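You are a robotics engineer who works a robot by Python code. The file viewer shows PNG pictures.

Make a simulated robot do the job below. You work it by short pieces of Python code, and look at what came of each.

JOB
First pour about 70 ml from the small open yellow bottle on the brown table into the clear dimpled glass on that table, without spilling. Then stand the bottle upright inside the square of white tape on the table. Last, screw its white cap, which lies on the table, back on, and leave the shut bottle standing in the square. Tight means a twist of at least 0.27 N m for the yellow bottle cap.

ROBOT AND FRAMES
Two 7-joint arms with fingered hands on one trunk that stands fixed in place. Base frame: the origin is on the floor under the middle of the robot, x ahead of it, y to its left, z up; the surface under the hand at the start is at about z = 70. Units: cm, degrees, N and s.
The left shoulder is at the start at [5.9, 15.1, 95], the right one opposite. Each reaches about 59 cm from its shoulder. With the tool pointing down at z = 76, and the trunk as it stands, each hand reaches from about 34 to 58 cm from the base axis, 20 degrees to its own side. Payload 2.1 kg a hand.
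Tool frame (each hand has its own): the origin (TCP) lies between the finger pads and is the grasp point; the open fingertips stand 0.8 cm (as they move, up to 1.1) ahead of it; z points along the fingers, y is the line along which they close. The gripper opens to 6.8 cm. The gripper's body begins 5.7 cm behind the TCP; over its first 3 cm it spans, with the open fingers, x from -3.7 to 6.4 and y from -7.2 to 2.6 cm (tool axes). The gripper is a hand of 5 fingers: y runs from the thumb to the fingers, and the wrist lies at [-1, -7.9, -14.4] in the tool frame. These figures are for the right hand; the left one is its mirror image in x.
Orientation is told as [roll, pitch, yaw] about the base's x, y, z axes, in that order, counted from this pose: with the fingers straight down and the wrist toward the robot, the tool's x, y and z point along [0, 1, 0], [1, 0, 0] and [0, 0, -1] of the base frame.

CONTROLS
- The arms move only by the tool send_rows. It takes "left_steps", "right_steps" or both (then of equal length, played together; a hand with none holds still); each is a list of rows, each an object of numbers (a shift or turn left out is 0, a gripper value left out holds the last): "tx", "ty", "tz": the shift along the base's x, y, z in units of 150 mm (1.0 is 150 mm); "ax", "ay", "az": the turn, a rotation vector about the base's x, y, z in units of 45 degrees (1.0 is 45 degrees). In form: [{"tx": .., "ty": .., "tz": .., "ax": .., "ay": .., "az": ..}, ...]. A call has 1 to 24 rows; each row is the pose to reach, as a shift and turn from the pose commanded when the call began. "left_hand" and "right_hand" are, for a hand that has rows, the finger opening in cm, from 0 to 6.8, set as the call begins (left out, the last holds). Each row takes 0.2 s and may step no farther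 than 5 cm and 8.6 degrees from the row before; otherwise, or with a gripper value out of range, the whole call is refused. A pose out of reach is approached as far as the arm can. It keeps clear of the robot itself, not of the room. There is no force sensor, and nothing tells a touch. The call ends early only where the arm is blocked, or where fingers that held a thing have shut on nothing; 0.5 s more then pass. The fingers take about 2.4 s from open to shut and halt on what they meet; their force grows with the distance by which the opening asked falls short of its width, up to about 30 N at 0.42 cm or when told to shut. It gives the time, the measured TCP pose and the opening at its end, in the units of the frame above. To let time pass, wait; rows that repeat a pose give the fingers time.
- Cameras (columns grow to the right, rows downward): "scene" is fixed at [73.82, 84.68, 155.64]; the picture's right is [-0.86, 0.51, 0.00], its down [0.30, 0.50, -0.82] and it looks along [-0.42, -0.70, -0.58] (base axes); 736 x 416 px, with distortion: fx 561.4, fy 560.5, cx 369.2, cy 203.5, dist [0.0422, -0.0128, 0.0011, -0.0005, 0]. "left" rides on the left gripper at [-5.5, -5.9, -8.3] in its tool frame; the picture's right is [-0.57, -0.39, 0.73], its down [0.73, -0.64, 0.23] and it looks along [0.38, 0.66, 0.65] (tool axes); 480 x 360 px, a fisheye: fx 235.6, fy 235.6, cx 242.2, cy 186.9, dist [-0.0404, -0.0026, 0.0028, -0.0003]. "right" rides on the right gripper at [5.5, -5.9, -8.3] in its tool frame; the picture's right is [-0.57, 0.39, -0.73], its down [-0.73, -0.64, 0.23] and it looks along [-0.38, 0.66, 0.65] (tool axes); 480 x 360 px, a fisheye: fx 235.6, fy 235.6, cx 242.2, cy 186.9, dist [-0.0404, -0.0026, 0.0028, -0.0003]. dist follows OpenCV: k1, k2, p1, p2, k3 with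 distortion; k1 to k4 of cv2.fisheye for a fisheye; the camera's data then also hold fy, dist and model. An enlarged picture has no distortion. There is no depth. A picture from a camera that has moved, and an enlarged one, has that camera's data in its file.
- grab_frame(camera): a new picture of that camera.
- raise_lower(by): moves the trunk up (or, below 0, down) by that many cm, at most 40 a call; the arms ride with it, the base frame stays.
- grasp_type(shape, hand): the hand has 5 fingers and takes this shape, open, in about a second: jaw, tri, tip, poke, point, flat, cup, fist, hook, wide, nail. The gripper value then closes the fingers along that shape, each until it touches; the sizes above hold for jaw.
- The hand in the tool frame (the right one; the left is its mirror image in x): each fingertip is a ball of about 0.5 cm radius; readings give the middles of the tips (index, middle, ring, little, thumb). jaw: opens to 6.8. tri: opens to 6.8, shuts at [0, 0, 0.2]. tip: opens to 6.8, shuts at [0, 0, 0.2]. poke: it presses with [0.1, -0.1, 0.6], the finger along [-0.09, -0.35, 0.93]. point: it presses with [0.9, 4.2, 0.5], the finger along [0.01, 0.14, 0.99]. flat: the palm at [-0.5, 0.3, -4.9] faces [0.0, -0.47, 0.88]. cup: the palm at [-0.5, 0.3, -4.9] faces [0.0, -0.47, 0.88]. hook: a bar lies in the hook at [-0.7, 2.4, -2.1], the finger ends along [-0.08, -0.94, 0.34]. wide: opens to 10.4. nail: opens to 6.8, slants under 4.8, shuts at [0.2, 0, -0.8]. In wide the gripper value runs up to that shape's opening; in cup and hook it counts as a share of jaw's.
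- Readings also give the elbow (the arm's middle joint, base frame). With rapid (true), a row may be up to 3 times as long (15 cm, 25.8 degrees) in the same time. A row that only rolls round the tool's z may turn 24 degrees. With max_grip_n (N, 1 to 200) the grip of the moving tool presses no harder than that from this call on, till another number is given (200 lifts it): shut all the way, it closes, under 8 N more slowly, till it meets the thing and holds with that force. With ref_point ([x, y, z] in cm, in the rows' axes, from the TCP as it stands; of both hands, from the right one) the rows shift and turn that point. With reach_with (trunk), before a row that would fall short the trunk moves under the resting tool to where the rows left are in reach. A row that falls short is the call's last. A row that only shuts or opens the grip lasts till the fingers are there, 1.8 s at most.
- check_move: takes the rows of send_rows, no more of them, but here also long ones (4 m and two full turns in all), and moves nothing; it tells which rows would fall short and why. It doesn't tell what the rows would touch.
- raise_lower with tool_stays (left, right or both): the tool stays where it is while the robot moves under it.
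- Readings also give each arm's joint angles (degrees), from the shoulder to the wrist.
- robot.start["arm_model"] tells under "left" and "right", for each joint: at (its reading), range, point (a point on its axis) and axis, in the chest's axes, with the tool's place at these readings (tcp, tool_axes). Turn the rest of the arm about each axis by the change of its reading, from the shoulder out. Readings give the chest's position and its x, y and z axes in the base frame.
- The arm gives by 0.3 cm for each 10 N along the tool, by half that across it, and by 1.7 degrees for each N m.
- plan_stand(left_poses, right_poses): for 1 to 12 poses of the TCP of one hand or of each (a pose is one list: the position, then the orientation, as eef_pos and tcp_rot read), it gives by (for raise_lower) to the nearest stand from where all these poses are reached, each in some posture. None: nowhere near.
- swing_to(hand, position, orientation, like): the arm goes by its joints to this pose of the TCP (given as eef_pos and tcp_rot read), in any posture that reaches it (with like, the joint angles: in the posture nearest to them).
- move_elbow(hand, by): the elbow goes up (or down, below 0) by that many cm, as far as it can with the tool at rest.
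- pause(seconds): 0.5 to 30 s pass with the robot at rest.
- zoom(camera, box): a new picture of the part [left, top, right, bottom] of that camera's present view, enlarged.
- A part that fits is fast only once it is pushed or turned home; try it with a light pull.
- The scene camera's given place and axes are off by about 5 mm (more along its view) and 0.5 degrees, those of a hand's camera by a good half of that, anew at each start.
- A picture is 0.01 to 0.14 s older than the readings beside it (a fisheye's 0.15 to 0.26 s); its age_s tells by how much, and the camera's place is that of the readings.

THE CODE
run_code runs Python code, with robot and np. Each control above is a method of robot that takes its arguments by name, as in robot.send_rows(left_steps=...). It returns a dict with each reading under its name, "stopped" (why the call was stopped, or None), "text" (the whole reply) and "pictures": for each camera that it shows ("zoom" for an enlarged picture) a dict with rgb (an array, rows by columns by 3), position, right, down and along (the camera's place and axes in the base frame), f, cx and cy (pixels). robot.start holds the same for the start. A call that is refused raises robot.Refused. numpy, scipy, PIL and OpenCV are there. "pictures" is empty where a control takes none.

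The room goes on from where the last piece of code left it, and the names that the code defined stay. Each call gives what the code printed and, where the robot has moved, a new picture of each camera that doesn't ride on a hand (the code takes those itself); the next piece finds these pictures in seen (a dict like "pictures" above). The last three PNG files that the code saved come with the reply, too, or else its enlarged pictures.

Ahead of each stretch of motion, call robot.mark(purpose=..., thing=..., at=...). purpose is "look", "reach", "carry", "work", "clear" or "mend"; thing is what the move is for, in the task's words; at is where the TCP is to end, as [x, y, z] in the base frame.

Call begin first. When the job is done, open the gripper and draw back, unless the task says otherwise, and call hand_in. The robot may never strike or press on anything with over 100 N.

Request:
begin()

```text
The code runs in /workdir/runs/start0.
clock: 0.0
left_eef_pos: [33.82, 9.55, 105.84]
left_tcp_rot: [0.0, 0.1, -0.1]
left_gripper_width: 6.75
left_shape: jaw
left_fingertips: [[-0.44, 3.77, 0.15], [0.72, 3.87, 0.25], [1.83, 3.94, 0.01], [2.82, 3.68, -1.22], [-0.04, -3.95, 0.12]]
left_joint angles: [133.3, 32.9, -62.5, 93.9, 88.3, -115.5, 59.8]
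left_elbow: [21.59, 24.87, 106.52]
right_eef_pos: [32.81, -24.97, 102.47]
right_tcp_rot: [0.1, 0.1, 0.0]
right_gripper_width: 6.79
right_shape: jaw
right_fingertips: [[0.37, 3.76, 0.24], [-0.69, 3.9, 0.34], [-1.82, 3.89, -0.03], [-2.85, 3.71, -1.16], [0.06, -3.98, 0.13]]
right_joint angles: [13.6, 124.5, 28.8, 100.3, -63.2, 76.4, -154.7]
right_elbow: [7.36, -32.32, 108.37]
trunk travel left (down, up): [-19.2, 71.2]
chest position: [4.36, -0.05, 95.16]
chest axes: [[0.9841, -0.0001, -0.1777], [0.0002, 1.0, 0.0008], [0.1777, -0.0008, 0.9841]]
at 0 s; pictures: scene
```

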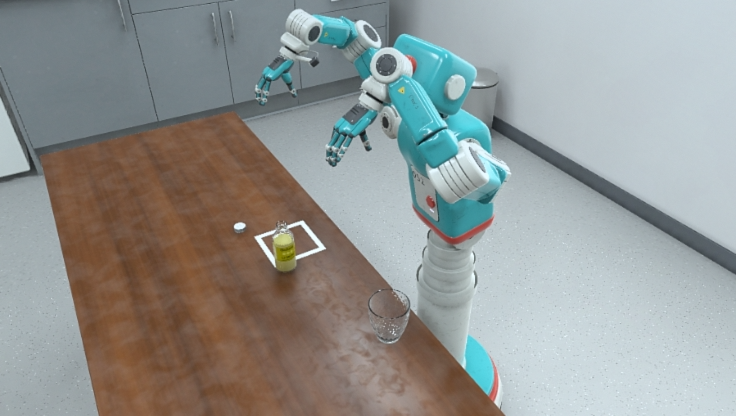

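```python
from PIL import Image
import json
print({k:v for k,v in robot.start.items() if k not in('pictures','text')})
def save(p,name): Image.fromarray(p['rgb']).save(name)
z1=robot.zoom(camera='scene',box=[220,200,340,290])['pictures']['zoom']
z2=robot.zoom(camera='scene',box=[340,275,440,350])['pictures']['zoom']
print({k:v for k,v in z1.items() if k!='rgb'}, z1['rgb'].shape)
save(z1,'z1.png');save(z2,'z2.png')
l=robot.grab_frame(camera='left')['pictures']['left'];r=robot.grab_frame(camera='right')['pictures']['right']
Image.fromarray(np.hstack([l['rgb'],r['rgb']])).resize((1920,720)).save('h.png')
print({k:v for k,v in l.items() if k!='rgb'})
print({k:v for k,v in r.items() if k!='rgb'})
```

```text
{'stopped': None, 'clock': 0.0, 'left_eef_pos': [33.82, 9.55, 105.84], 'left_tcp_rot': [0.0, 0.1, -0.1], 'left_gripper_width': 6.75, 'left_shape': 'jaw', 'left_fingertips': [[-0.44, 3.77, 0.15], [0.72, 3.87, 0.25], [1.83, 3.94, 0.01], [2.82, 3.68, -1.22], [-0.04, -3.95, 0.12]], 'left_joint angles': [133.3, 32.9, -62.5, 93.9, 88.3, -115.5, 59.8], 'left_elbow': [21.59, 24.87, 106.52], 'right_eef_pos': [32.81, -24.97, 102.47], 'right_tcp_rot': [0.1, 0.1, 0.0], 'right_gripper_width': 6.79, 'right_shape': 'jaw', 'right_fingertips': [[0.37, 3.76, 0.24], [-0.69, 3.9, 0.34], [-1.82, 3.89, -0.03], [-2.85, 3.71, -1.16], [0.06, -3.98, 0.13]], 'right_joint angles': [13.6, 124.5, 28.8, 100.3, -63.2, 76.4, -154.7], 'right_elbow': [7.36, -32.32, 108.37], 'trunk travel left (down, up)': [-19.2, 71.2], 'chest position': [4.36, -0.05, 95.16], 'chest axes': [[0.9841, -0.0001, -0.1777], [0.0002, 1.0, 0.0008], [0.1777, -0.0008, 0.9841]], 'arm_model': {'left': {'at': [133.35, 32.89, -62.52, 93.86, 88.31, -115.53, 59.83], 'range': [[-66.0, 170.0], [-23.0, 147.0], [-147.0, 147.0], [2.0, 144.0],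 [-164.0, 164.0], [-115.0, 115.0], [-172.0, 172.0]], 'point': [[1.6, 9.24, -0.03], [1.6, 15.16, -0.04], [5.59, 18.72, 3.75], [14.97, 25.14, 14.29], [16.44, 21.36, 19.91], [16.3, 10.67, 28.5], [20.35, 10.67, 24.77]], 'axis': [[-0.0001, -1.0, 0.0008], [-0.6895, 0.0006, 0.7243], [-0.6083, -0.5433, -0.5786], [0.7931, -0.3879, -0.4696], [0.0104, 0.7794, -0.6264], [-0.5853, -0.5032, -0.6358], [-0.736, 0.0009, 0.6769]], 'slides': [False, False, False, False, False, False, False], 'tcp': [26.69, 9.67, 15.78], 'tool_axes': [[0.0002, 1.0, -0.0011], [0.9836, 0.0, 0.1804], [0.1804, -0.0011, -0.9836]]}, 'right': {'at': [13.63, 124.55, 28.83, 100.26, -63.16, 76.42, -154.71], 'range': [[-66.0, 170.0], [-23.0, 147.0], [-147.0, 147.0], [2.0, 144.0], [-164.0, 164.0], [-115.0, 115.0], [-172.0, 172.0]], 'point': [[1.6, -9.09, -0.02], [1.6, -15.01, -0.01], [0.71, -20.41, 3.6], [0.54, -32.3, 13.53], [5.5, -31.54, 18.32], [16.02, -25.84, 25.01], [20.07, -25.84, 21.28]], 'axis': [[-0.0001, -1.0, 0.0008], [-0.9708, 0.0, -0.2397], [-0.136, -0.8232, 0.5512], [-0.641, 0.4973, 0.5846], [0.7676, 0.416, 0.4877], [-0.29, 0.9038, -0.3146], [0.7359, 0.0005, -0.6771]], 'slides': [False, False, False, False, False, False, False], 'tcp': [26.4, -24.84, 12.29], 'tool_axes': [[-0.0009, 1.0, -0.0003], [0.9836, 0.0009, 0.1803], [0.1803, -0.0001, -0.9836]]}}}
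{'position': array([ 73.82,  84.68, 155.64]), 'right': array([-0.8594,  0.5113,  0.    ]), 'down': array([ 0.2953,  0.4963, -0.8164]), 'along': array([-0.4175, -0.7016, -0.5774]), 'f': 2595.3, 'cx': 779.2, 'cy': 16.1, 'age_s': 0.091} (416, 736, 3)
{'position': array([ 27.99,   3.93, 114.16]), 'right': array([-0.3878, -0.5653, -0.728 ]), 'down': array([-0.6401,  0.7335, -0.2287]), 'along': array([ 0.6632,  0.3773, -0.6463]), 'f': 235.6, 'cx': 242.2, 'cy': 186.9, 'fy': 235.6, 'dist': array([-0.0404, -0.0026,  0.0028, -0.0003]), 'model': 'fisheye', 'age_s': 0.191}
{'position': array([ 26.84, -19.48, 110.73]), 'right': array([ 0.3888, -0.5671,  0.7262]), 'down': array([-0.6402, -0.7331, -0.2297]), 'along': array([ 0.6625, -0.3756, -0.648 ]), 'f': 235.6, 'cx': 242.2, 'cy': 186.9, 'fy': 235.6, 'dist': array([-0.0404, -0.0026,  0.0028, -0.0003]), 'model': 'fisheye', 'age_s': 0.255}
at 0 s; pictures: z1.png, z2.png, h.png
```

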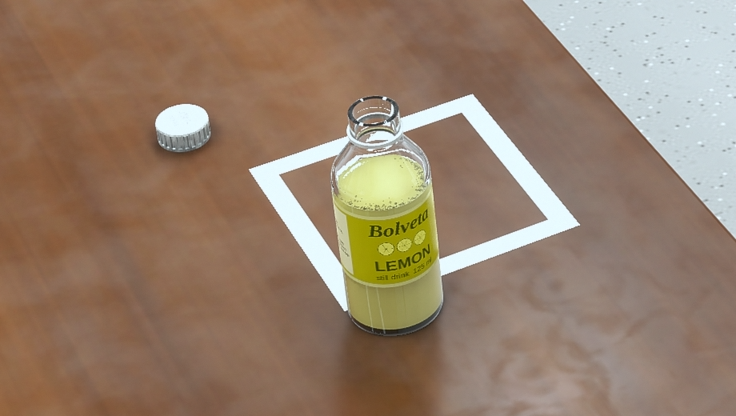

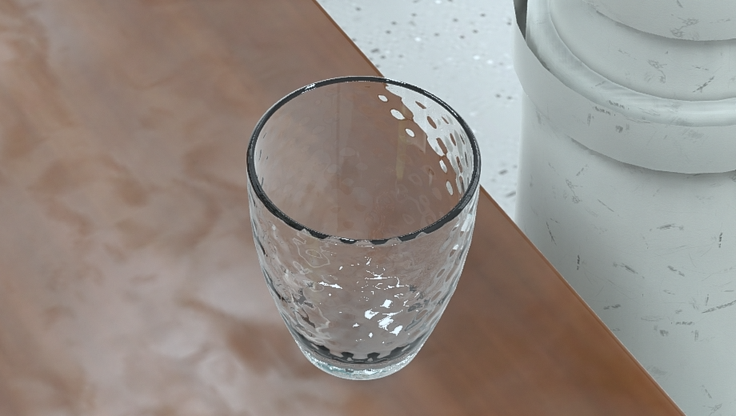

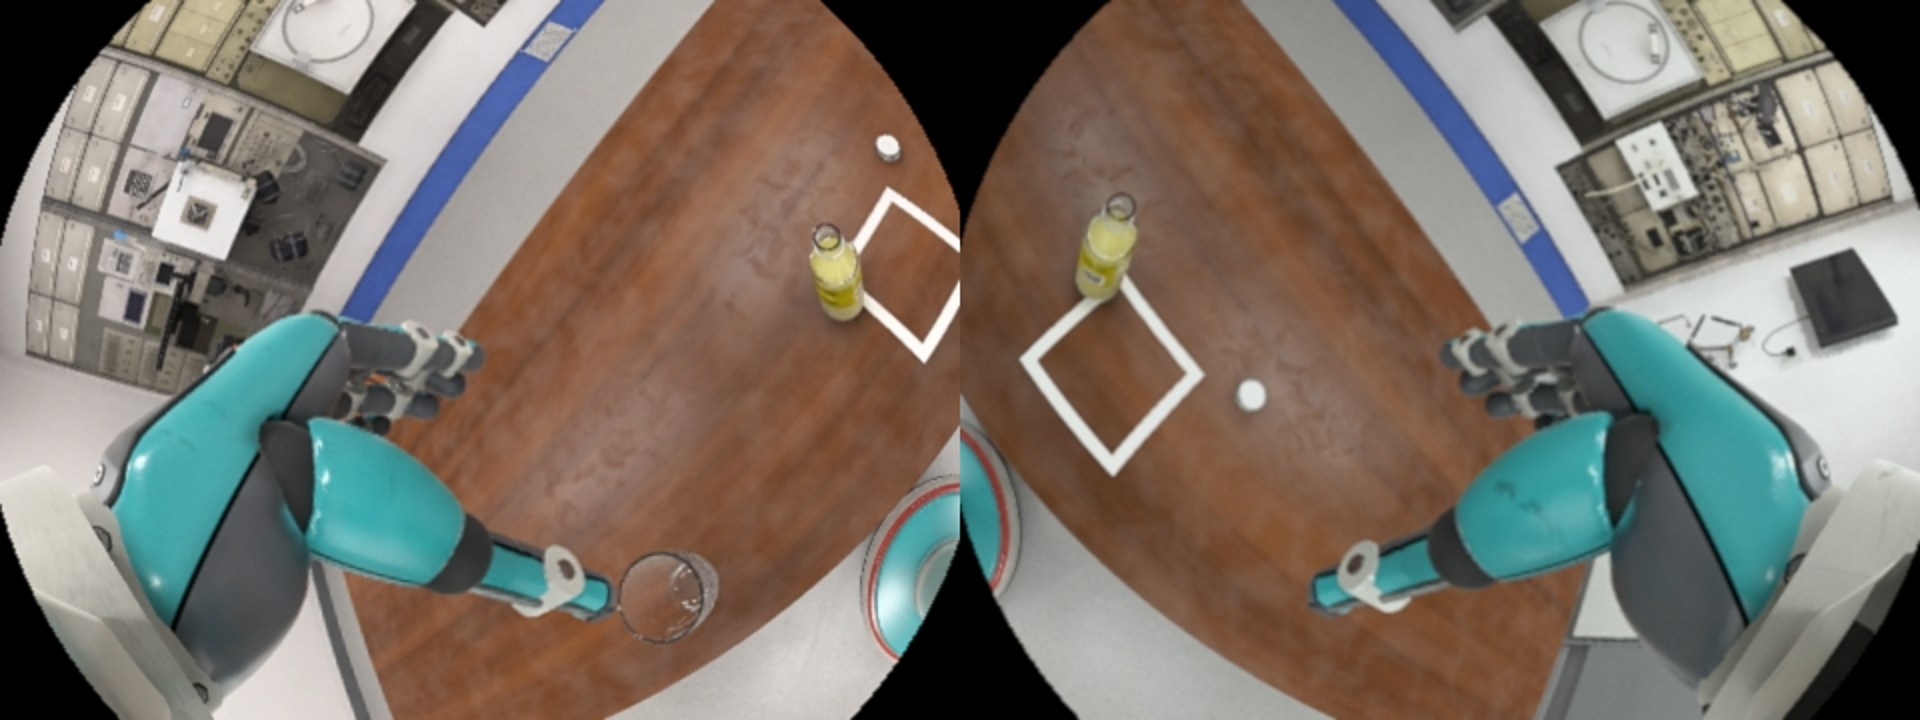

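```python
import cv2
from scipy.spatial.transform import Rotation as Rot
def ray(p,u,v):
    f=p['f'];fy=p.get('fy',f)
    K=np.array([[f,0,p['cx']],[0,fy,p['cy']],[0,0,1.]])
    pt=np.array([[[u,v]]],float)
    if p.get('model')=='fisheye': x,y=cv2.fisheye.undistortPoints(pt,K,np.array(p['dist'],float))[0,0]
    elif 'dist' in p: x,y=cv2.undistortPoints(pt,K,np.array(p['dist'],float))[0,0]
    else: x,y=(u-p['cx'])/f,(v-p['cy'])/fy
    d=x*np.array(p['right'])+y*np.array(p['down'])+np.array(p['along'])
    return np.array(p['position'],float),d/np.linalg.norm(d)
def onz(p,u,v,z):
    o,d=ray(p,u,v);return o+d*(z-o[2])/d[2]
def proj(p,X):
    X=np.atleast_2d(np.array(X,float))-p['position']
    c=np.stack([X@p['right'],X@p['down'],X@p['along']],1)
    f=p['f'];fy=p.get('fy',f)
    K=np.array([[f,0,p['cx']],[0,fy,p['cy']],[0,0,1.]])
    if p.get('model')=='fisheye': return cv2.fisheye.projectPoints(c[None],np.zeros(3),np.zeros(3),K,np.array(p['dist'],float))[0][0]
    return cv2.projectPoints(c,np.zeros(3),np.zeros(3),K,np.array(p.get('dist',np.zeros(5)),float))[0][:,0]
def tri(*obs):
    A=np.zeros((3,3));b=np.zeros(3);rs=[ray(*o) for o in obs]
    for o,d in rs:
        M=np.eye(3)-np.outer(d,d);A+=M;b+=M@o
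    X=np.linalg.solve(A,b)
    return X,[round(float(np.linalg.norm(np.cross(X-o,d))),2) for o,d in rs]
def Z(cam,box,name=None):
    p=robot.zoom(camera=cam,box=[float(b) for b in box])['pictures']['zoom']
    if name: save(p,name)
    return p
zl=Z('left',[380,55,480,190],'a.png');zr=Z('right',[20,90,170,245],'b.png');zg=Z('left',[295,260,375,335],'c.png')
print(zl['rgb'].shape)
```

```text
(480, 480, 3)
at 0 s; pictures: a.png, b.png, c.png
```

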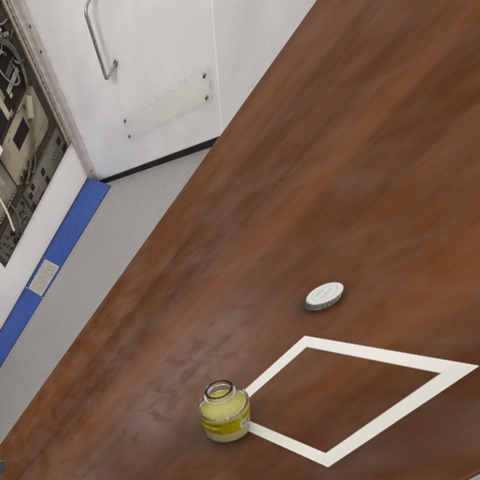

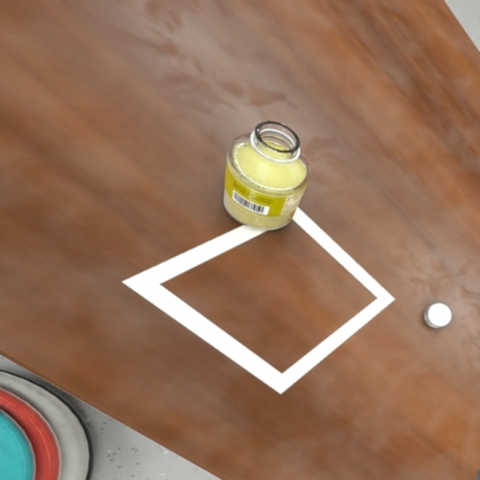

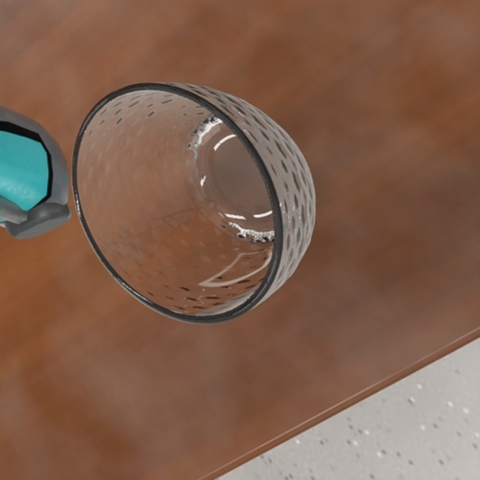

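```python
for n,a,b,c in [('A',(249,170),(395,299),(305,336)),('B',(473,94),(280,394),(479,367)),('C',(580,225),(122,282),(328,467)),('cap',(182,119),(438,315),(324,293.5)),('mouth',(373.5,110),(276,137),(219,389))]:
    print(n,tri((z1,*a),(zr,*b),(zl,*c)),tri((zr,*b),(zl,*c)), onz(z1,*a,70),onz(zr,*b,70),onz(zl,*c,70))
print(tri((z2,363,159),(zg,178,203)))
zb=Z('scene',[255,215,315,280],'a.png'); zc=Z('scene',[220,212,260,242],'b.png');zb2=Z('right',[55,92,95,155],'c.png')
print(zb['f'],zc['f'],zb2['f'])
```

```text
A (array([ 43.57097221, -21.30516876,  70.32755476]), [0.36, 0.36, 0.38]) (array([ 44.23850595, -21.73622919,  69.06474108]), [0.05, 0.05]) [ 43.10898066 -21.59807874  70.        ] [ 43.79504472 -21.67977413  70.        ] [ 43.95348532 -21.21954994  70.        ]
B (array([ 30.71117957, -21.23790057,  70.32257769]), [0.43, 0.33, 0.38]) (array([ 31.00748408, -21.61679926,  69.19230895]), [0.08, 0.08]) [ 30.10508851 -21.60829448  70.        ] [ 30.84957742 -21.57049571  70.        ] [ 31.03004368 -21.16669464  70.        ]
C (array([30.78294581, -8.46738837, 70.20926511]), [0.49, 0.34, 0.34]) (array([31.08616404, -8.54497169, 69.30497815]), [0.06, 0.06]) [30.17283188 -8.65465418 70.        ] [30.95954698 -8.72656103 70.        ] [31.09349125 -8.35611974 70.        ]
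cap (array([ 45.38035838, -25.6747792 ,  71.50293588]), [0.27, 0.32, 0.45]) (array([ 46.0719202 , -26.21715093,  70.22997985]), [0.2, 0.2]) [ 44.60194955 -27.61783926  70.        ] [ 45.96313471 -26.22309096  70.        ] [ 46.37990112 -26.45235057  70.        ]
mouth (array([41.23018031, -7.70059863, 82.25307429]), [0.36, 0.3, 0.35]) (array([41.70206833, -7.74351466, 81.5870122 ]), [0.11, 0.11]) [ 35.37351692 -23.06110624  70.        ] [47.43260954 -3.08878107 70.        ] [ 46.74768657 -11.93429129  70.        ]
(array([32.00265269, 21.39424254, 78.83072792]), [0.19, 0.19])
3589.7 7764.6 1101.4
at 0 s; pictures: a.png, b.png, c.png
```

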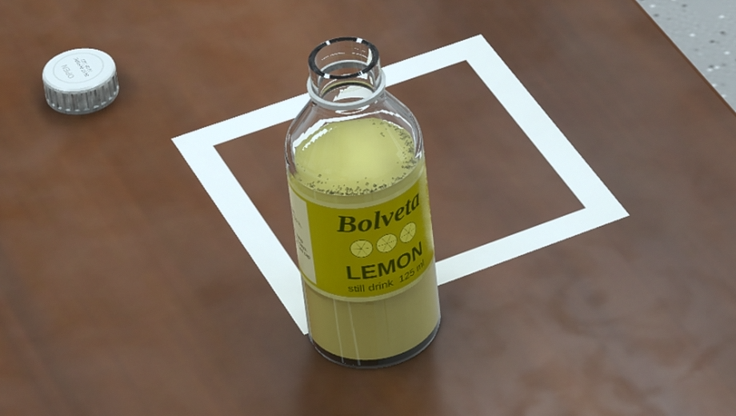

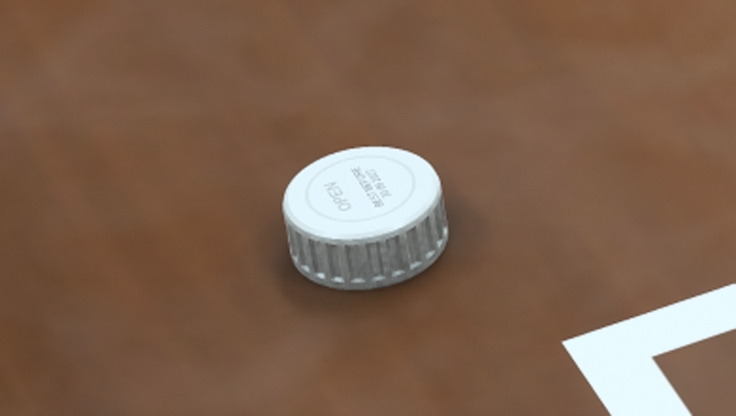

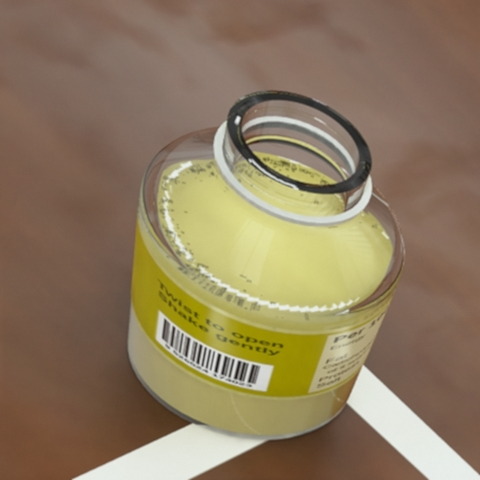

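```python
R0=np.array([[0,1,0],[1,0,0],[0,0,-1.]]).T
def Rof(rpy): return Rot.from_euler('xyz',rpy,degrees=True).as_matrix()@R0
def rpyof(R): return Rot.from_matrix(R@R0.T).as_euler('xyz',degrees=True)
S=robot.start
def tips(s,h): return np.array(s[h+'_eef_pos'])+np.array(s[h+'_fingertips'])@Rof(s[h+'_tcp_rot']).T
def draw(p,pts,name=None,sc=1,col=(255,0,0),im=None,r=2):
    if im is None: im=cv2.resize(p['rgb'],None,fx=sc,fy=sc,interpolation=cv2.INTER_CUBIC)
    for u,v in proj(p,pts):
        if abs(u)<5000 and abs(v)<5000: cv2.circle(im,(int(round(((u+.5)*sc-.5)*16)),int(round(((v+.5)*sc-.5)*16))),int(r*16),col,-1,cv2.LINE_AA,4)
    if name: Image.fromarray(im).save(name)
    return im
fl=Z('scene',[315,120,385,175]);fr=Z('scene',[245,65,310,115])
draw(fl,tips(S,'left'),'a.png',2);draw(fr,tips(S,'right'),'b.png',2)
print(proj(fl,tips(S,'left')),proj(fr,tips(S,'right')))
Image.fromarray(np.hstack([draw(l,tips(S,'left'),sc=2),draw(r,tips(S,'right'),sc=2)])).save('c.png')
```

```text
[[184.8638003  306.85725872]
 [204.41793125 334.46150827]
 [223.83940793 348.26016287]
 [252.627886   317.78831061]
 [484.89139614 226.77170806]] [[222.92528476 330.81341546]
 [203.40011752 320.60973563]
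 [186.35067433 292.07130927]
 [173.41537717 237.37298175]
 [486.86321558 258.94745734]]
at 0 s; pictures: a.png, b.png, c.png
```

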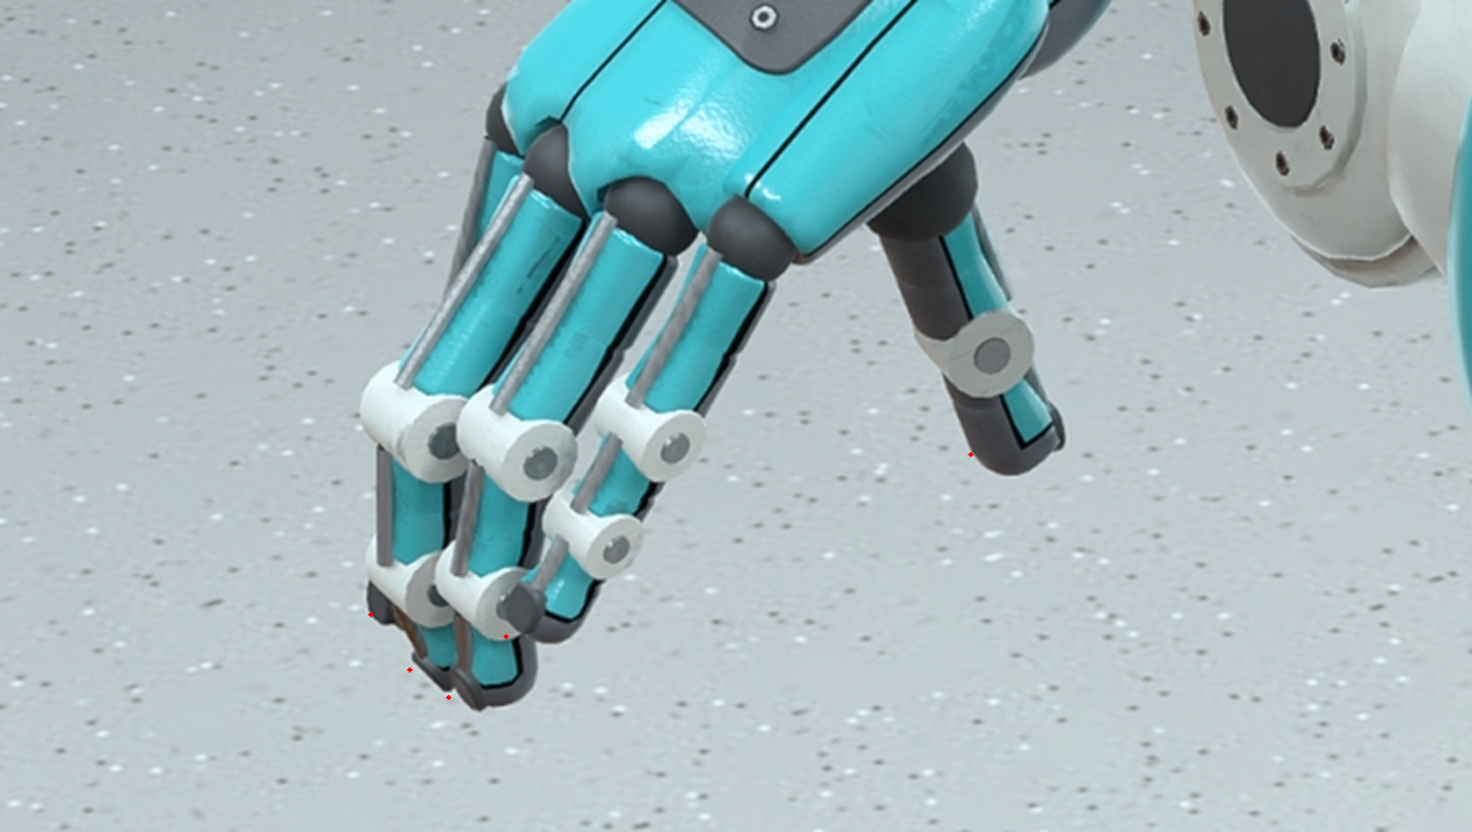

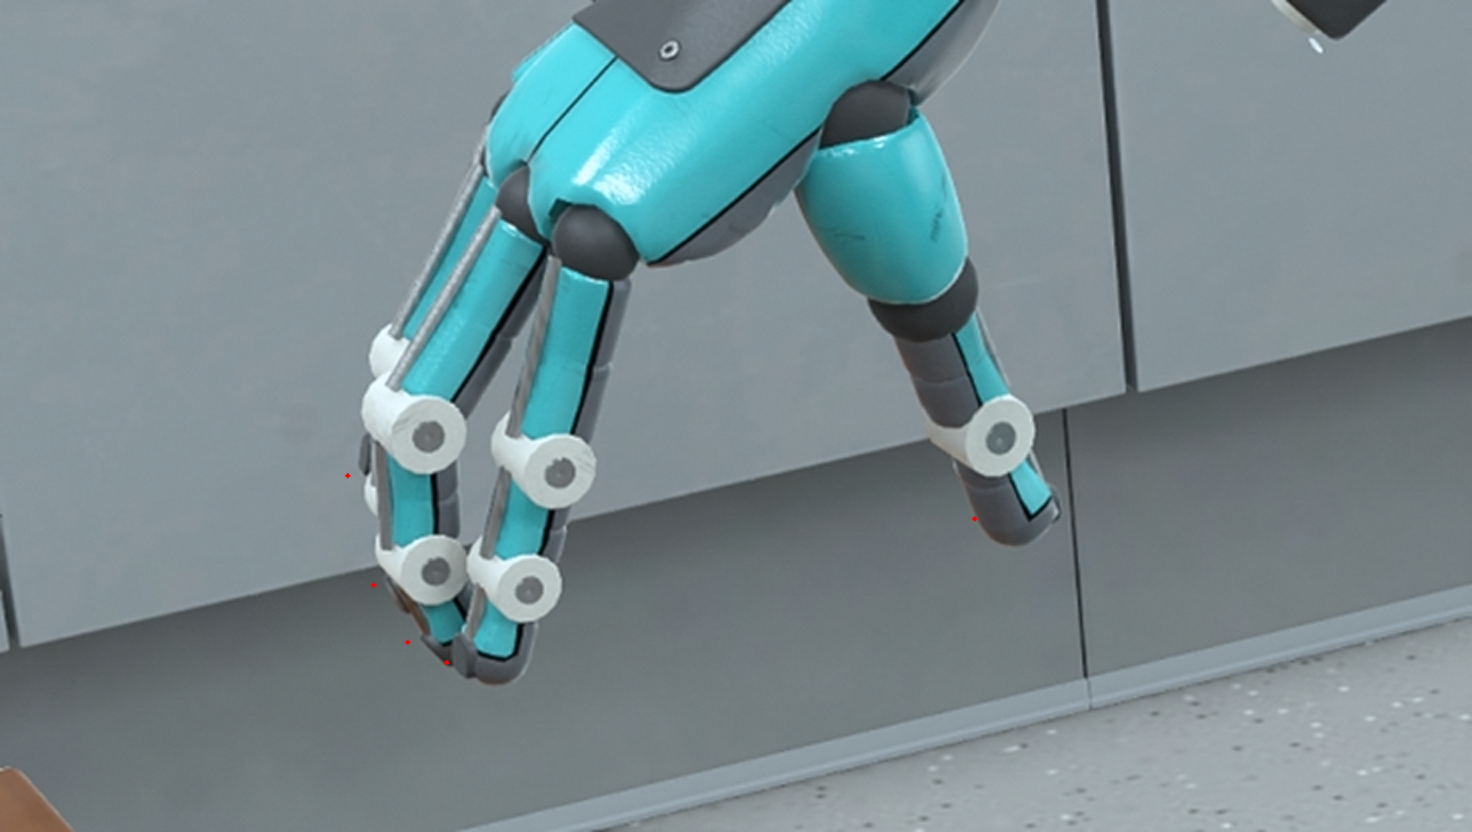

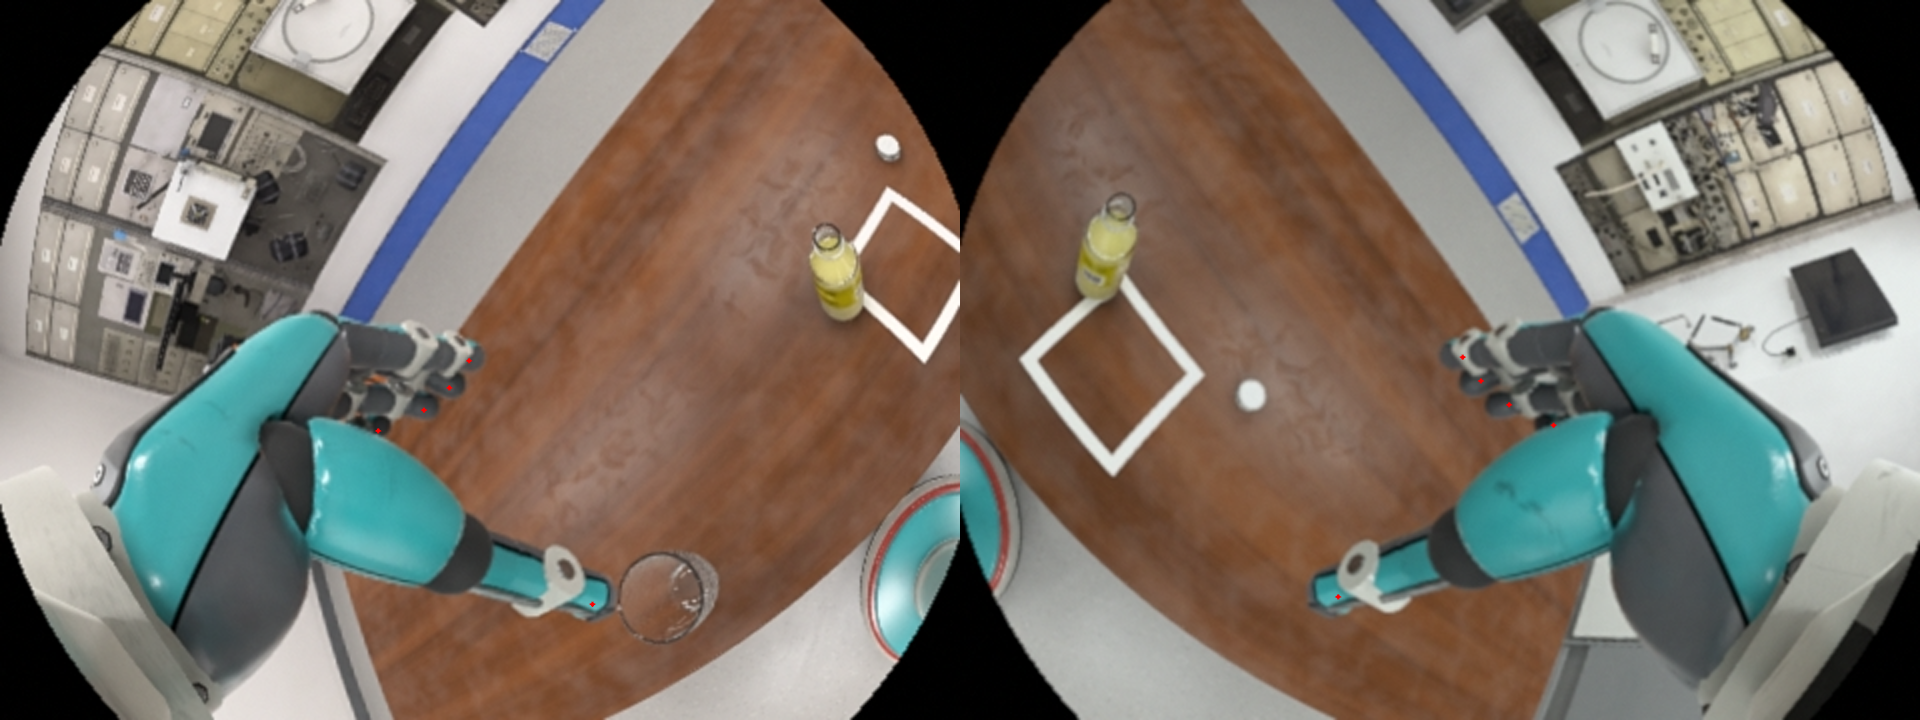

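```python
from scipy.optimize import least_squares
CAL={'scene':np.zeros(6),'left':np.zeros(6),'right':np.zeros(6)}
def cor(p,cam,c=None):
    c=CAL[cam] if c is None else c
    A=np.stack([p['right'],p['down'],p['along']],1)
    q=dict(p);q['position']=np.array(p['position'])+A@c[:3]
    B=A@Rot.from_rotvec(np.radians(c[3:])).as_matrix()
    q['right'],q['down'],q['along']=B.T
    return q
def h2(u,v,s=2): return ((u+.5)/s-.5,(v+.5)/s-.5)
OBS=[] # cam,pic,uv,point(name or xyz),sigma px
for n,a,b,c in [('tA',(249,170),(395,299),(305,336)),('tB',(473,94),(280,394),(479,367)),('tC',(580,225),(122,282),(328,467)),('cap',(182,119),(438,315),(324,293.5)),('mouth',(373.5,110),(276,137),(219,389))]:
    OBS+=[('scene',z1,a,n,1.2),('right',zr,b,n,1),('left',zl,c,n,1)]
OBS+=[('scene',z2,(363,157),'glass',4),('left',zg,(177,201),'glass',3)]
tl,tr=tips(S,'left'),tips(S,'right')
OBS+=[('scene',fl,h2(1012,434),tl[4],3),('scene',fl,h2(497,672),tl[2],3),('scene',fl,h2(552,610),tl[3],3),('scene',fr,h2(1015,507),tr[4],3),('scene',fr,h2(494,650),tr[0],3)]
for i,uv in enumerate([(469,357),(450,384),(423,406),(376,425),(588,597)]): OBS.append(('left',l,h2(*uv),tl[i],2.5))
for i,uv in enumerate([(1456,354),(1475,381),(1500,404),(1548,424),(1334,592)]): OBS.append(('right',r,h2(uv[0]-960,uv[1]),tr[i],2.5))
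PTS={'tA':[43.8,-21.4,70],'tB':[31,-21.4,70],'tC':[31,-8.5,70],'cap':[45.7,-26,71],'mouth':[41.5,-7.7,82],'glass':[32,21.4,79]}
def BA():
    global TZ
    names=list(PTS);cams=list(CAL)
    def res(x):
        C={c:x[6*i:6*i+6] for i,c in enumerate(cams)};P={n:x[19+3*i:22+3*i] for i,n in enumerate(names)}
        o=[C['scene']/np.array([.35,.35,.7,.35,.35,.35]),C['left']/.2,C['right']/.2]
        for cam,p,uv,n,s in OBS:
            o.append((proj(cor(p,cam,C[cam]),P[n] if isinstance(n,str) else n)[0]-uv)/s)
        o.append([(P[n][2]-x[18])/.02 for n in names if n[0]=='t'])
        return np.concatenate(o)
    s=least_squares(res,np.concatenate([CAL[c] for c in cams]+[[70]]+[PTS[n] for n in names]))
    sd=np.sqrt(np.diag(np.linalg.inv(s.jac.T@s.jac)));x=s.x
    for i,c in enumerate(cams): CAL[c]=x[6*i:6*i+6];print(c,CAL[c].round(2))
    for i,n in enumerate(names): PTS[n]=x[19+3*i:22+3*i];print(n,PTS[n].round(2),sd[19+3*i:22+3*i].round(2))
    TZ=x[18];print('table',TZ,sd[18],'cost',s.cost,len(s.fun))
    return s
np.set_printoptions(suppress=True,precision=3,linewidth=160)
_=BA()
zb=Z('scene',[262,217,306,248],None);zb3=Z('scene',[264,245,308,276],None)
for p,n in((zb,'a.png'),(zb3,'b.png')): Image.fromarray(cv2.resize(p['rgb'],None,fx=2,fy=2,interpolation=cv2.INTER_CUBIC)).save(n)
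```

```text
scene [-0.29  0.22 -0.59 -0.05 -0.11  0.07]
left [ 0.01  0.11 -0.16  0.18  0.17 -0.09]
right [ 0.16  0.01 -0.17  0.06 -0.02  0.05]
tA [ 43.89 -21.64  69.84] [0.11 0.14 0.18]
tB [ 30.86 -21.57  69.84] [0.09 0.14 0.18]
tC [30.94 -8.62 69.84] [0.09 0.11 0.18]
cap [ 45.76 -26.1   70.98] [0.11 0.16 0.2 ]
mouth [41.5  -7.81 81.96] [0.08 0.1  0.12]
glass [32.2  21.32 78.4 ] [0.12 0.15 0.2 ]
table 69.83599959935322 0.1830781279215492 cost 7.5684778238833 85
at 0 s; pictures: a.png, b.png
```

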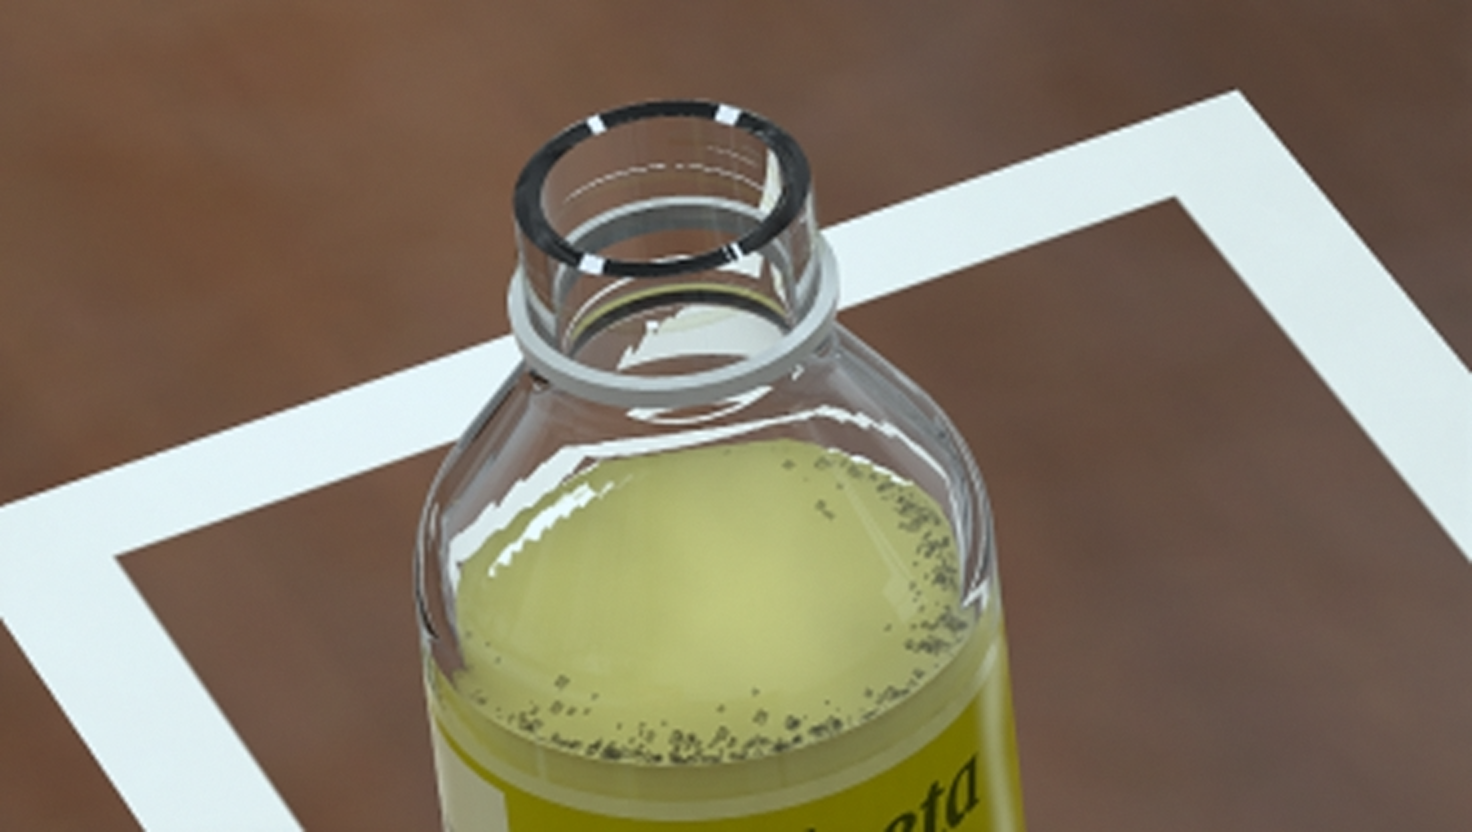

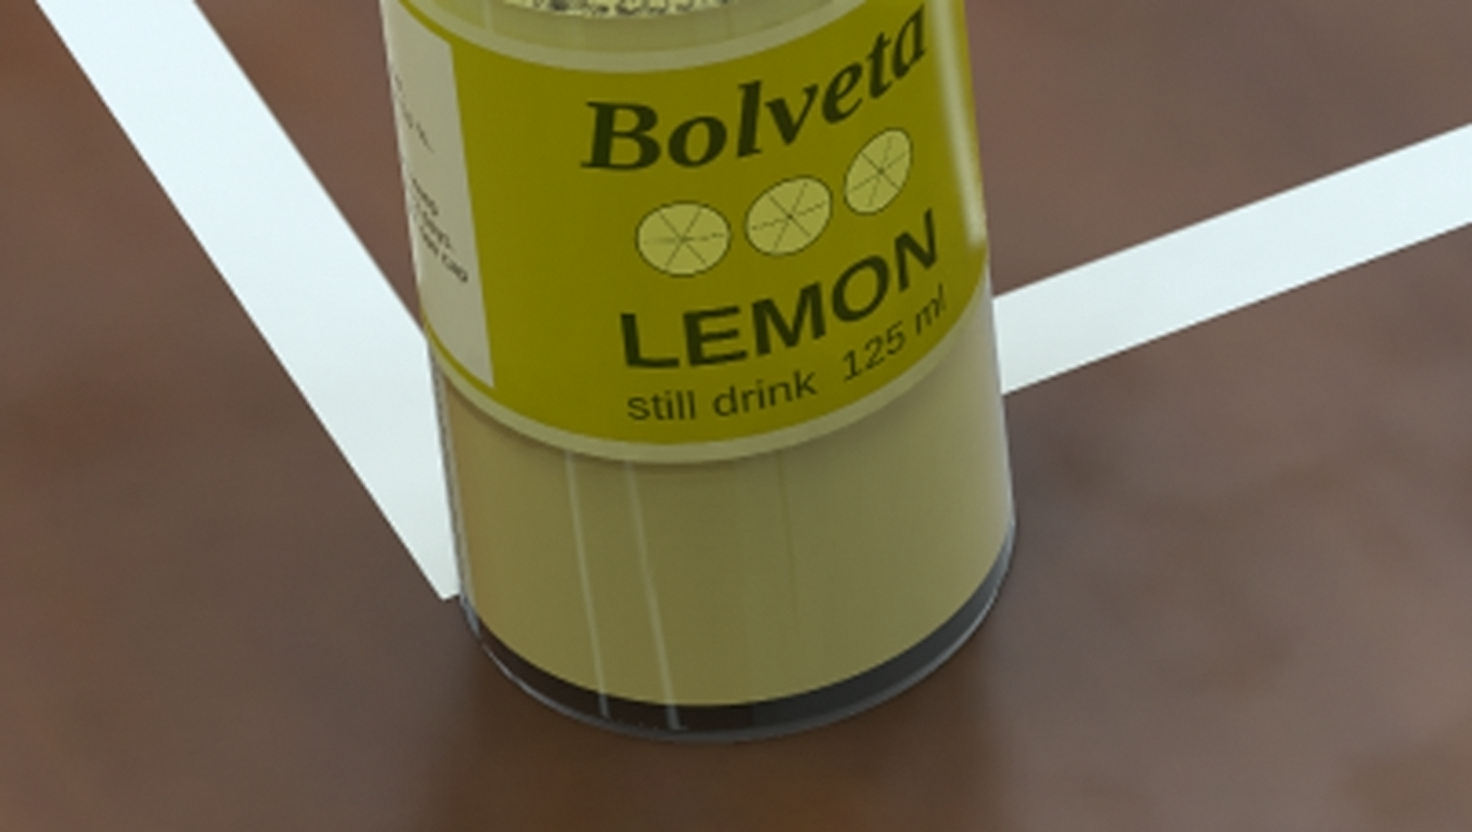

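```python
def fitc(p,uvs,xy=None,z=None,r=None,z0=75):
    def un(x): return (x[:2] if xy is None else np.array(xy)),(x[2] if z is None else z),(x[3] if r is None else r)
    def res(x):
        c,zz,rr=un(x);return [np.linalg.norm(onz(p,u,v,zz)[:2]-c)-rr for u,v in uvs]
    c0=np.mean([onz(p,u,v,z if z else z0)[:2] for u,v in uvs],0)
    s=least_squares(res,[*c0,z0,2]);c,zz,rr=un(s.x);return c.round(2),round(zz,2),round(rr,3),np.abs(s.fun).max().round(3)
H=lambda L,s=2:[h2(*a,s) for a in L]
pb,pb3=cor(zb,'scene'),cor(zb3,'scene')
m=fitc(pb,H([(514,205),(811,175),(660,100),(655,277),(560,132),(775,240),(770,122),(550,255)]),z=81.96);print('mouth out',m);B0=m[0]
print('mouth in',fitc(pb,H([(541,200),(784,178),(660,116),(660,261)]),xy=B0,z0=82))
print('ring top',fitc(pb,H([(508,305),(838,275),(670,196),(665,392)]),xy=B0,z0=81))
print('liq top',fitc(pb,H([(440,678),(520,738),(680,768),(850,735),(940,680),(990,620)]),xy=B0,z0=78))
print('liq top all',fitc(pb,H([(440,678),(520,738),(680,768),(850,735),(940,680),(990,620),(700,447)]),xy=B0,z0=78))
print('label bot',fitc(pb3,H([(432,355),(520,430),(680,463),(850,420),(950,350),(988,280)]),xy=B0,z0=73))
print('liq bot',fitc(pb3,H([(472,615),(560,681),(700,705),(860,672),(960,607),(1008,530)]),xy=B0,z0=70))
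print('base',fitc(pb3,H([(480,655),(570,720),(710,744),(870,710),(970,640),(1012,560)]),xy=B0,z0=70))
def sil(p,uv,xy):
    o,d=ray(p,*uv);t=np.dot(np.array(xy)-o[:2],d[:2])/np.dot(d[:2],d[:2]);X=o+t*d;return round(np.linalg.norm(X[:2]-xy),2),round(X[2],2)
print([sil(pb,h2(*a),B0) for a in [(440,820),(1024,820),(415,570),(995,560),(430,495),(960,440),(470,430),(900,375),(520,360),(840,325),(518,260),(816,225)]])
print([sil(pb3,h2(*a),B0) for a in [(447,500),(1005,420),(385,30),(970,50)]])
pg=cor(z2,'scene')
g=fitc(pg,[(247,160),(481,160),(360,76),(362,245),(280,101),(450,220),(445,102),(280,218)],z=78.4);print('glass',g)
print(fitc(cor(zg,'left'),[(72,175),(284,230),(150,82),(207,324),(240,130),(115,280)],z=78.4))
print('gbase',fitc(pg,[(303,352),(325,372),(360,380),(395,372),(415,354)],xy=g[0],z0=70))
print([sil(pg,a,g[0]) for a in [(250,215),(258,255),(275,302),(296,342),(474,225),(463,270),(445,310),(422,347)]])
pc=cor(zc,'scene')
c=fitc(pc,[(283,205),(442,185),(362,147),(362,241)],z=70.98);print('cap',c)
print(fitc(pc,[(293,262),(320,284),(360,290),(410,278),(440,255),(449,230)],xy=c[0],z0=70),sil(pc,(286,235),c[0]),sil(pc,(447,215),c[0]))
```

```text
mouth out (array([41.54, -7.77]), 81.96, np.float64(1.188), np.float64(0.022))
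mouth in (array([41.54, -7.77]), np.float64(81.97), np.float64(0.973), np.float64(0.003))
ring top (array([41.54, -7.77]), np.float64(80.9), np.float64(1.319), np.float64(0.025))
liq top (array([41.54, -7.77]), np.float64(77.88), np.float64(2.404), np.float64(0.021))
liq top all (array([41.54, -7.77]), np.float64(77.64), np.float64(2.205), np.float64(0.126))
label bot (array([41.54, -7.77]), np.float64(73.14), np.float64(2.393), np.float64(0.03))
liq bot (array([41.54, -7.77]), np.float64(70.43), np.float64(2.389), np.float64(0.034))
base (array([41.54, -7.77]), np.float64(69.96), np.float64(2.36), np.float64(0.035))
[(np.float64(2.41), np.float64(75.78)), (np.float64(2.36), np.float64(75.0)), (np.float64(2.35), np.float64(78.42)), (np.float64(2.34), np.float64(77.79)), (np.float64(2.15), np.float64(79.17)), (np.float64(2.16), np.float64(79.07)), (np.float64(1.77), np.float64(79.77)), (np.float64(1.73), np.float64(79.8)), (np.float64(1.3), np.float64(80.41)), (np.float64(1.29), np.float64(80.38)), (np.float64(1.22), np.float64(81.43)), (np.float64(1.19), np.float64(81.42))]
[(np.float64(2.37), np.float64(71.06)), (np.float64(2.35), np.float64(71.14)), (np.float64(2.38), np.float64(76.22)), (np.float64(2.38), np.float64(75.22))]
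glass (array([32.29, 21.34]), 78.4, np.float64(3.994), np.float64(0.018))
(array([32.4 , 21.59]), 78.4, np.float64(4.026), np.float64(0.032))
gbase (array([32.29, 21.34]), np.float64(69.68), np.float64(2.222), np.float64(0.021))
[(np.float64(3.91), np.float64(75.66)), (np.float64(3.63), np.float64(73.64)), (np.float64(3.03), np.float64(71.21)), (np.float64(2.27), np.float64(69.1)), (np.float64(3.87), np.float64(75.54)), (np.float64(3.58), np.float64(73.24)), (np.float64(3.02), np.float64(71.11)), (np.float64(2.26), np.float64(69.07))]
cap (array([ 45.78, -26.11]), 70.98, np.float64(1.401), np.float64(0.001))
(array([ 45.78, -26.11]), np.float64(69.9), np.float64(1.396), np.float64(0.02)) (np.float64(1.44), np.float64(70.37)) (np.float64(1.4), np.float64(70.21))
at 0 s; pictures: none, as the robot has not moved
```

```python
TZ=69.85;BH=12.1
prof_h=np.array([0.48,8.5,8.9,9.25,9.9,10.55,10.8,12.1]);prof_r=np.array([2.16,2.16,2.06,1.88,1.48,1.05,.975,.975])
gx=np.arange(-2.2,2.2,.04)+.02;gh=np.arange(.48,12.1,.04)+.02
GX,GH=np.meshgrid(gx,gh);GW=2*np.sqrt(np.clip(np.interp(GH,prof_h,prof_r)**2-GX**2,0,None))*.04*.04
def vrem(t,head=0):
    t=np.radians(t);zz=GH*np.cos(t)-GX*np.sin(t);return GW[zz<12.1*np.cos(t)-.975*np.sin(t)+head].sum()
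print(GW.sum(),GW[GH<77.79-TZ].sum())
print([(t,round(vrem(t),1),round(vrem(t,.15),1)) for t in (55,60,64,66,68,70,72,75,78,80,82,84,85,86,87,88,89,90)])
print('edge',onz(cor(zg,'left'),215,479,TZ),onz(cor(zg,'left'),479,335,TZ),onz(cor(z1,'scene'),524,0,TZ))
AM=S['arm_model']
def fk(h,q,st):
    m=AM[h];R=np.eye(3);t=np.zeros(3);P=[]
    for i in range(7):
        p=np.array(m['point'][i]);a=np.array(m['axis'][i]);P.append(R@p+t)
        Ri=Rot.from_rotvec(a/np.linalg.norm(a)*np.radians(q[i]-m['at'][i])).as_matrix()
        t=t+R@(p-Ri@p);R=R@Ri
    C=np.array(st['chest axes']).T;c=np.array(st['chest position'])
    return C@(R@m['tcp']+t)+c,C@R@np.array(m['tool_axes']).T,np.array(P)@C.T+c
def ik(h,p,R,q0,st,w=.003):
    lo,hi=np.array(AM[h]['range']).T
    def res(q):
        a,b,P=fk(h,q,st);return np.r_[a-p,Rot.from_matrix(b@R.T).as_rotvec()*20,w*(q-q0)]
    s=least_squares(res,np.clip(q0,lo+.01,hi-.01),bounds=(lo,hi));return s.x,np.linalg.norm(s.fun[:6])
def side(phi,pitch=0):
    f=np.radians(phi);z=np.array([np.cos(f),np.sin(f),0]);x=np.array([0,0,-1.]);y=np.cross(z,x)
    return Rot.from_rotvec(y*np.radians(pitch)).as_matrix()@np.stack([x,y,z],1)
CMD={h:(np.array(S[h+'_eef_pos']),Rof(S[h+'_tcp_rot'])) for h in('left','right')}
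def rows(h,poses):
    p0,Rr=CMD[h];o=[]
    for p,R in poses:
        d=(np.array(p)-p0)/15;a=Rot.from_matrix(R@Rr.T).as_rotvec(degrees=True)/45
        o.append(dict(zip(['tx','ty','tz','ax','ay','az'],map(float,np.r_[d,a]))))
    return o
def Rz(a): return Rot.from_euler('z',a,degrees=True).as_matrix()
def tiltR(psi,t):
    f=np.radians(psi);return Rot.from_rotvec(np.array([-np.sin(f),np.cos(f),0])*np.radians(t)).as_matrix()
G=np.array([32.3,21.4,78.4])
for phi,phip,psi,phis in[(-70,-60,-90,-85),(-70,-70,-100,-90),(-80,-80,-100,-100)]:
    Rg=side(phi);pgr=np.array([*B0,75.8])
    P=[(pgr-Rg[:,2]*7+[0,0,3],Rg),(pgr,Rg),(pgr+[0,0,10],Rg),(np.array([35,31,82]),side(phip))]+[(np.array([33,29,82]),tiltR(psi,t)@side(phip)) for t in (45,70,90)]+[(np.array([40,25,86]),side(phip)),(np.array([37.4,-15,75.8]),side(phis))]
    print(phi,robot.check_move(left_steps=rows('left',P))['text'])
    q=np.array(S['left_joint angles'])
    for p,R in P:
        q,e=ik('left',p,R,q,S);print(q.round(),round(e,2),fk('left',q,S)[2][[3,5]].round().tolist())
```

```text
141.28096303503975 109.66771596974021
[(55, np.float64(133.7), np.float64(135.5)), (60, np.float64(129.8), np.float64(132.0)), (64, np.float64(125.4), np.float64(128.2)), (66, np.float64(122.6), np.float64(125.7)), (68, np.float64(119.2), np.float64(122.7)), (70, np.float64(115.2), np.float64(119.1)), (72, np.float64(110.2), np.float64(114.7)), (75, np.float64(100.3), np.float64(105.7)), (78, np.float64(87.1), np.float64(93.2)), (80, np.float64(77.5), np.float64(83.8)), (82, np.float64(67.6), np.float64(74.0)), (84, np.float64(57.7), np.float64(64.1)), (85, np.float64(52.8), np.float64(59.1)), (86, np.float64(47.9), np.float64(54.2)), (87, np.float64(43.1), np.float64(49.3)), (88, np.float64(38.4), np.float64(44.5)), (89, np.float64(33.8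), np.float64(39.7)), (90, np.float64(29.9), np.float64(34.5))]
edge [24.51  31.383 69.85 ] [24.55  18.302 69.85 ] [ 24.449 -28.283  69.85 ]
-70 left hand would fall short: row 6, 7, 8 (row 6: joint 1, 7 at its end (1 is at the shoulder); short by 0.2 cm and 21.0 degrees; another posture of the arm reaches the last pose; with reach_with the robot looks for a place from which the rows are in reach)
left fingertips at the last pose, as now bent (base frame): [[41.1, -14.8, 76.3], [41.2, -14.9, 75.2], [41.1, -14.6, 74.1], [40.8, -13.4, 73.1], [33.4, -15.4, 75.9]]
[  9.   2. -16. 113.  41. -26.  54.] 0.01 [[8.0, 15.0, 73.0], [27.0, 10.0, 78.0]]
[ 17.  -7. -24.  91.  38. -14.  49.] 0.0 [[11.0, 11.0, 74.0], [29.0, 3.0, 75.0]]
[ 19. -21. -17. 111.  18. -41.  59.] 0.0 [[12.0, 7.0, 75.0], [29.0, 3.0, 85.0]]
[ 16.  18.  54.  96.  90. -78.  25.] 0.01 [[10.0, 24.0, 75.0], [21.0, 39.0, 81.0]]
[  7.  22.  51. 120.  75. -77.  10.] 0.0 [[7.0, 25.0, 75.0], [19.0, 36.0, 87.0]]
[  4.  25.  47. 129.  62. -75.   2.] 0.0 [[6.0, 26.0, 76.0], [19.0, 33.0, 90.0]]
[  1.  27.  42. 137.  50. -73.  -4.] 0.0 [[5.0, 27.0, 76.0], [19.0, 30.0, 90.0]]
[ 26.  11.  42. 108.  74. -73.  39.] 0.0 [[13.0, 21.0, 75.0], [26.0, 33.0, 85.0]]
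[ 13. -23. -18.  86.  59. -30.  11.] 0.0 [[9.0, 6.0, 75.0], [28.0, -1.0, 75.0]]
-70 left hand would fall short: row 7, 8 (row 7: joint 1, 7 at its end (1 is at the shoulder); short by 0.2 cm and 17.0 degrees; another posture of the arm reaches the last pose; with reach_with the robot looks for a place from which the rows are in reach)
left fingertips at the last pose, as now bent (base frame): [[41.1, -15.2, 76.3], [41.2, -15.3, 75.2], [41.2, -15.0, 74.1], [41.0, -13.8, 73.1], [33.4, -15.1, 75.9]]
[  9.   2. -16. 113.  41. -26.  54.] 0.01 [[8.0, 15.0, 73.0], [27.0, 10.0, 78.0]]
[ 17.  -7. -24.  91.  38. -14.  49.] 0.0 [[11.0, 11.0, 74.0], [29.0, 3.0, 75.0]]
[ 19. -21. -17. 111.  18. -41.  59.] 0.0 [[12.0, 7.0, 75.0], [29.0, 3.0, 85.0]]
[ 22.  23.  53.  85.  93. -88.  21.] 0.01 [[11.0, 25.0, 76.0], [23.0, 42.0, 81.0]]
[ 14.  24.  51. 111.  81. -87.   2.] 0.0 [[9.0, 26.0, 76.0], [20.0, 38.0, 87.0]]
[ 10.  26.  49. 121.  72. -83.  -9.] 0.0 [[8.0, 26.0, 76.0], [20.0, 35.0, 90.0]]
[  6.  26.  46. 130.  62. -79. -18.] 0.0 [[6.0, 26.0, 76.0], [19.0, 32.0, 90.0]]
[ 31.  16.  42.  97.  81. -81.  33.] 0.0 [[15.0, 23.0, 76.0], [28.0, 36.0, 85.0]]
[ 15. -23. -15.  84.  62. -37.   9.] 0.0 [[10.0, 6.0, 75.0], [29.0, -1.0, 75.0]]
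-80 left hand would fall short: row 9 (row 9: joint 1, 2 at its end (1 is at the shoulder); short by 18.7 cm and 10.0 degrees; another posture of the arm reaches the last pose; with reach_with the robot looks for a place from which the rows are in reach)
left fingertips at the last pose, as now bent (base frame): [[41.0, -15.8, 76.3], [41.1, -15.9, 75.2], [41.1, -15.6, 74.1], [41.1, -14.4, 73.1], [33.4, -14.4, 75.9]]
[ 22.  20. -28. 105.  62. -19.  54.] 0.01 [[12.0, 22.0, 75.0], [30.0, 12.0, 78.0]]
[ 27.   7. -37.  88.  59. -10.  48.] 0.0 [[14.0, 16.0, 75.0], [31.0, 5.0, 75.0]]
[ 29.  -4. -23. 107.  32. -39.  68.] 0.0 [[15.0, 13.0, 75.0], [31.0, 5.0, 85.0]]
[ 26.  31.  47.  72. 100. -94.  15.] 0.01 [[12.0, 28.0, 78.0], [25.0, 44.0, 81.0]]
[ 16.  33.  46. 104.  84. -91.   4.] 0.0 [[9.0, 28.0, 78.0], [22.0, 39.0, 89.0]]
[ 12.  35.  44. 118.  73. -88.  -3.] 0.0 [[8.0, 29.0, 78.0], [22.0, 36.0, 92.0]]
[  8.  36.  40. 129.  61. -85.  -9.] 0.0 [[7.0, 29.0, 78.0], [21.0, 32.0, 93.0]]
[ 35.  22.  39.  86.  88. -87.  28.] 0.0 [[16.0, 25.0, 78.0], [30.0, 38.0, 85.0]]
[ 22. -23. -10.  77.  67. -49.   5.] 0.0 [[13.0, 6.0, 76.0], [32.0, 1.0, 75.0]]
at 0 s; pictures: scene
```

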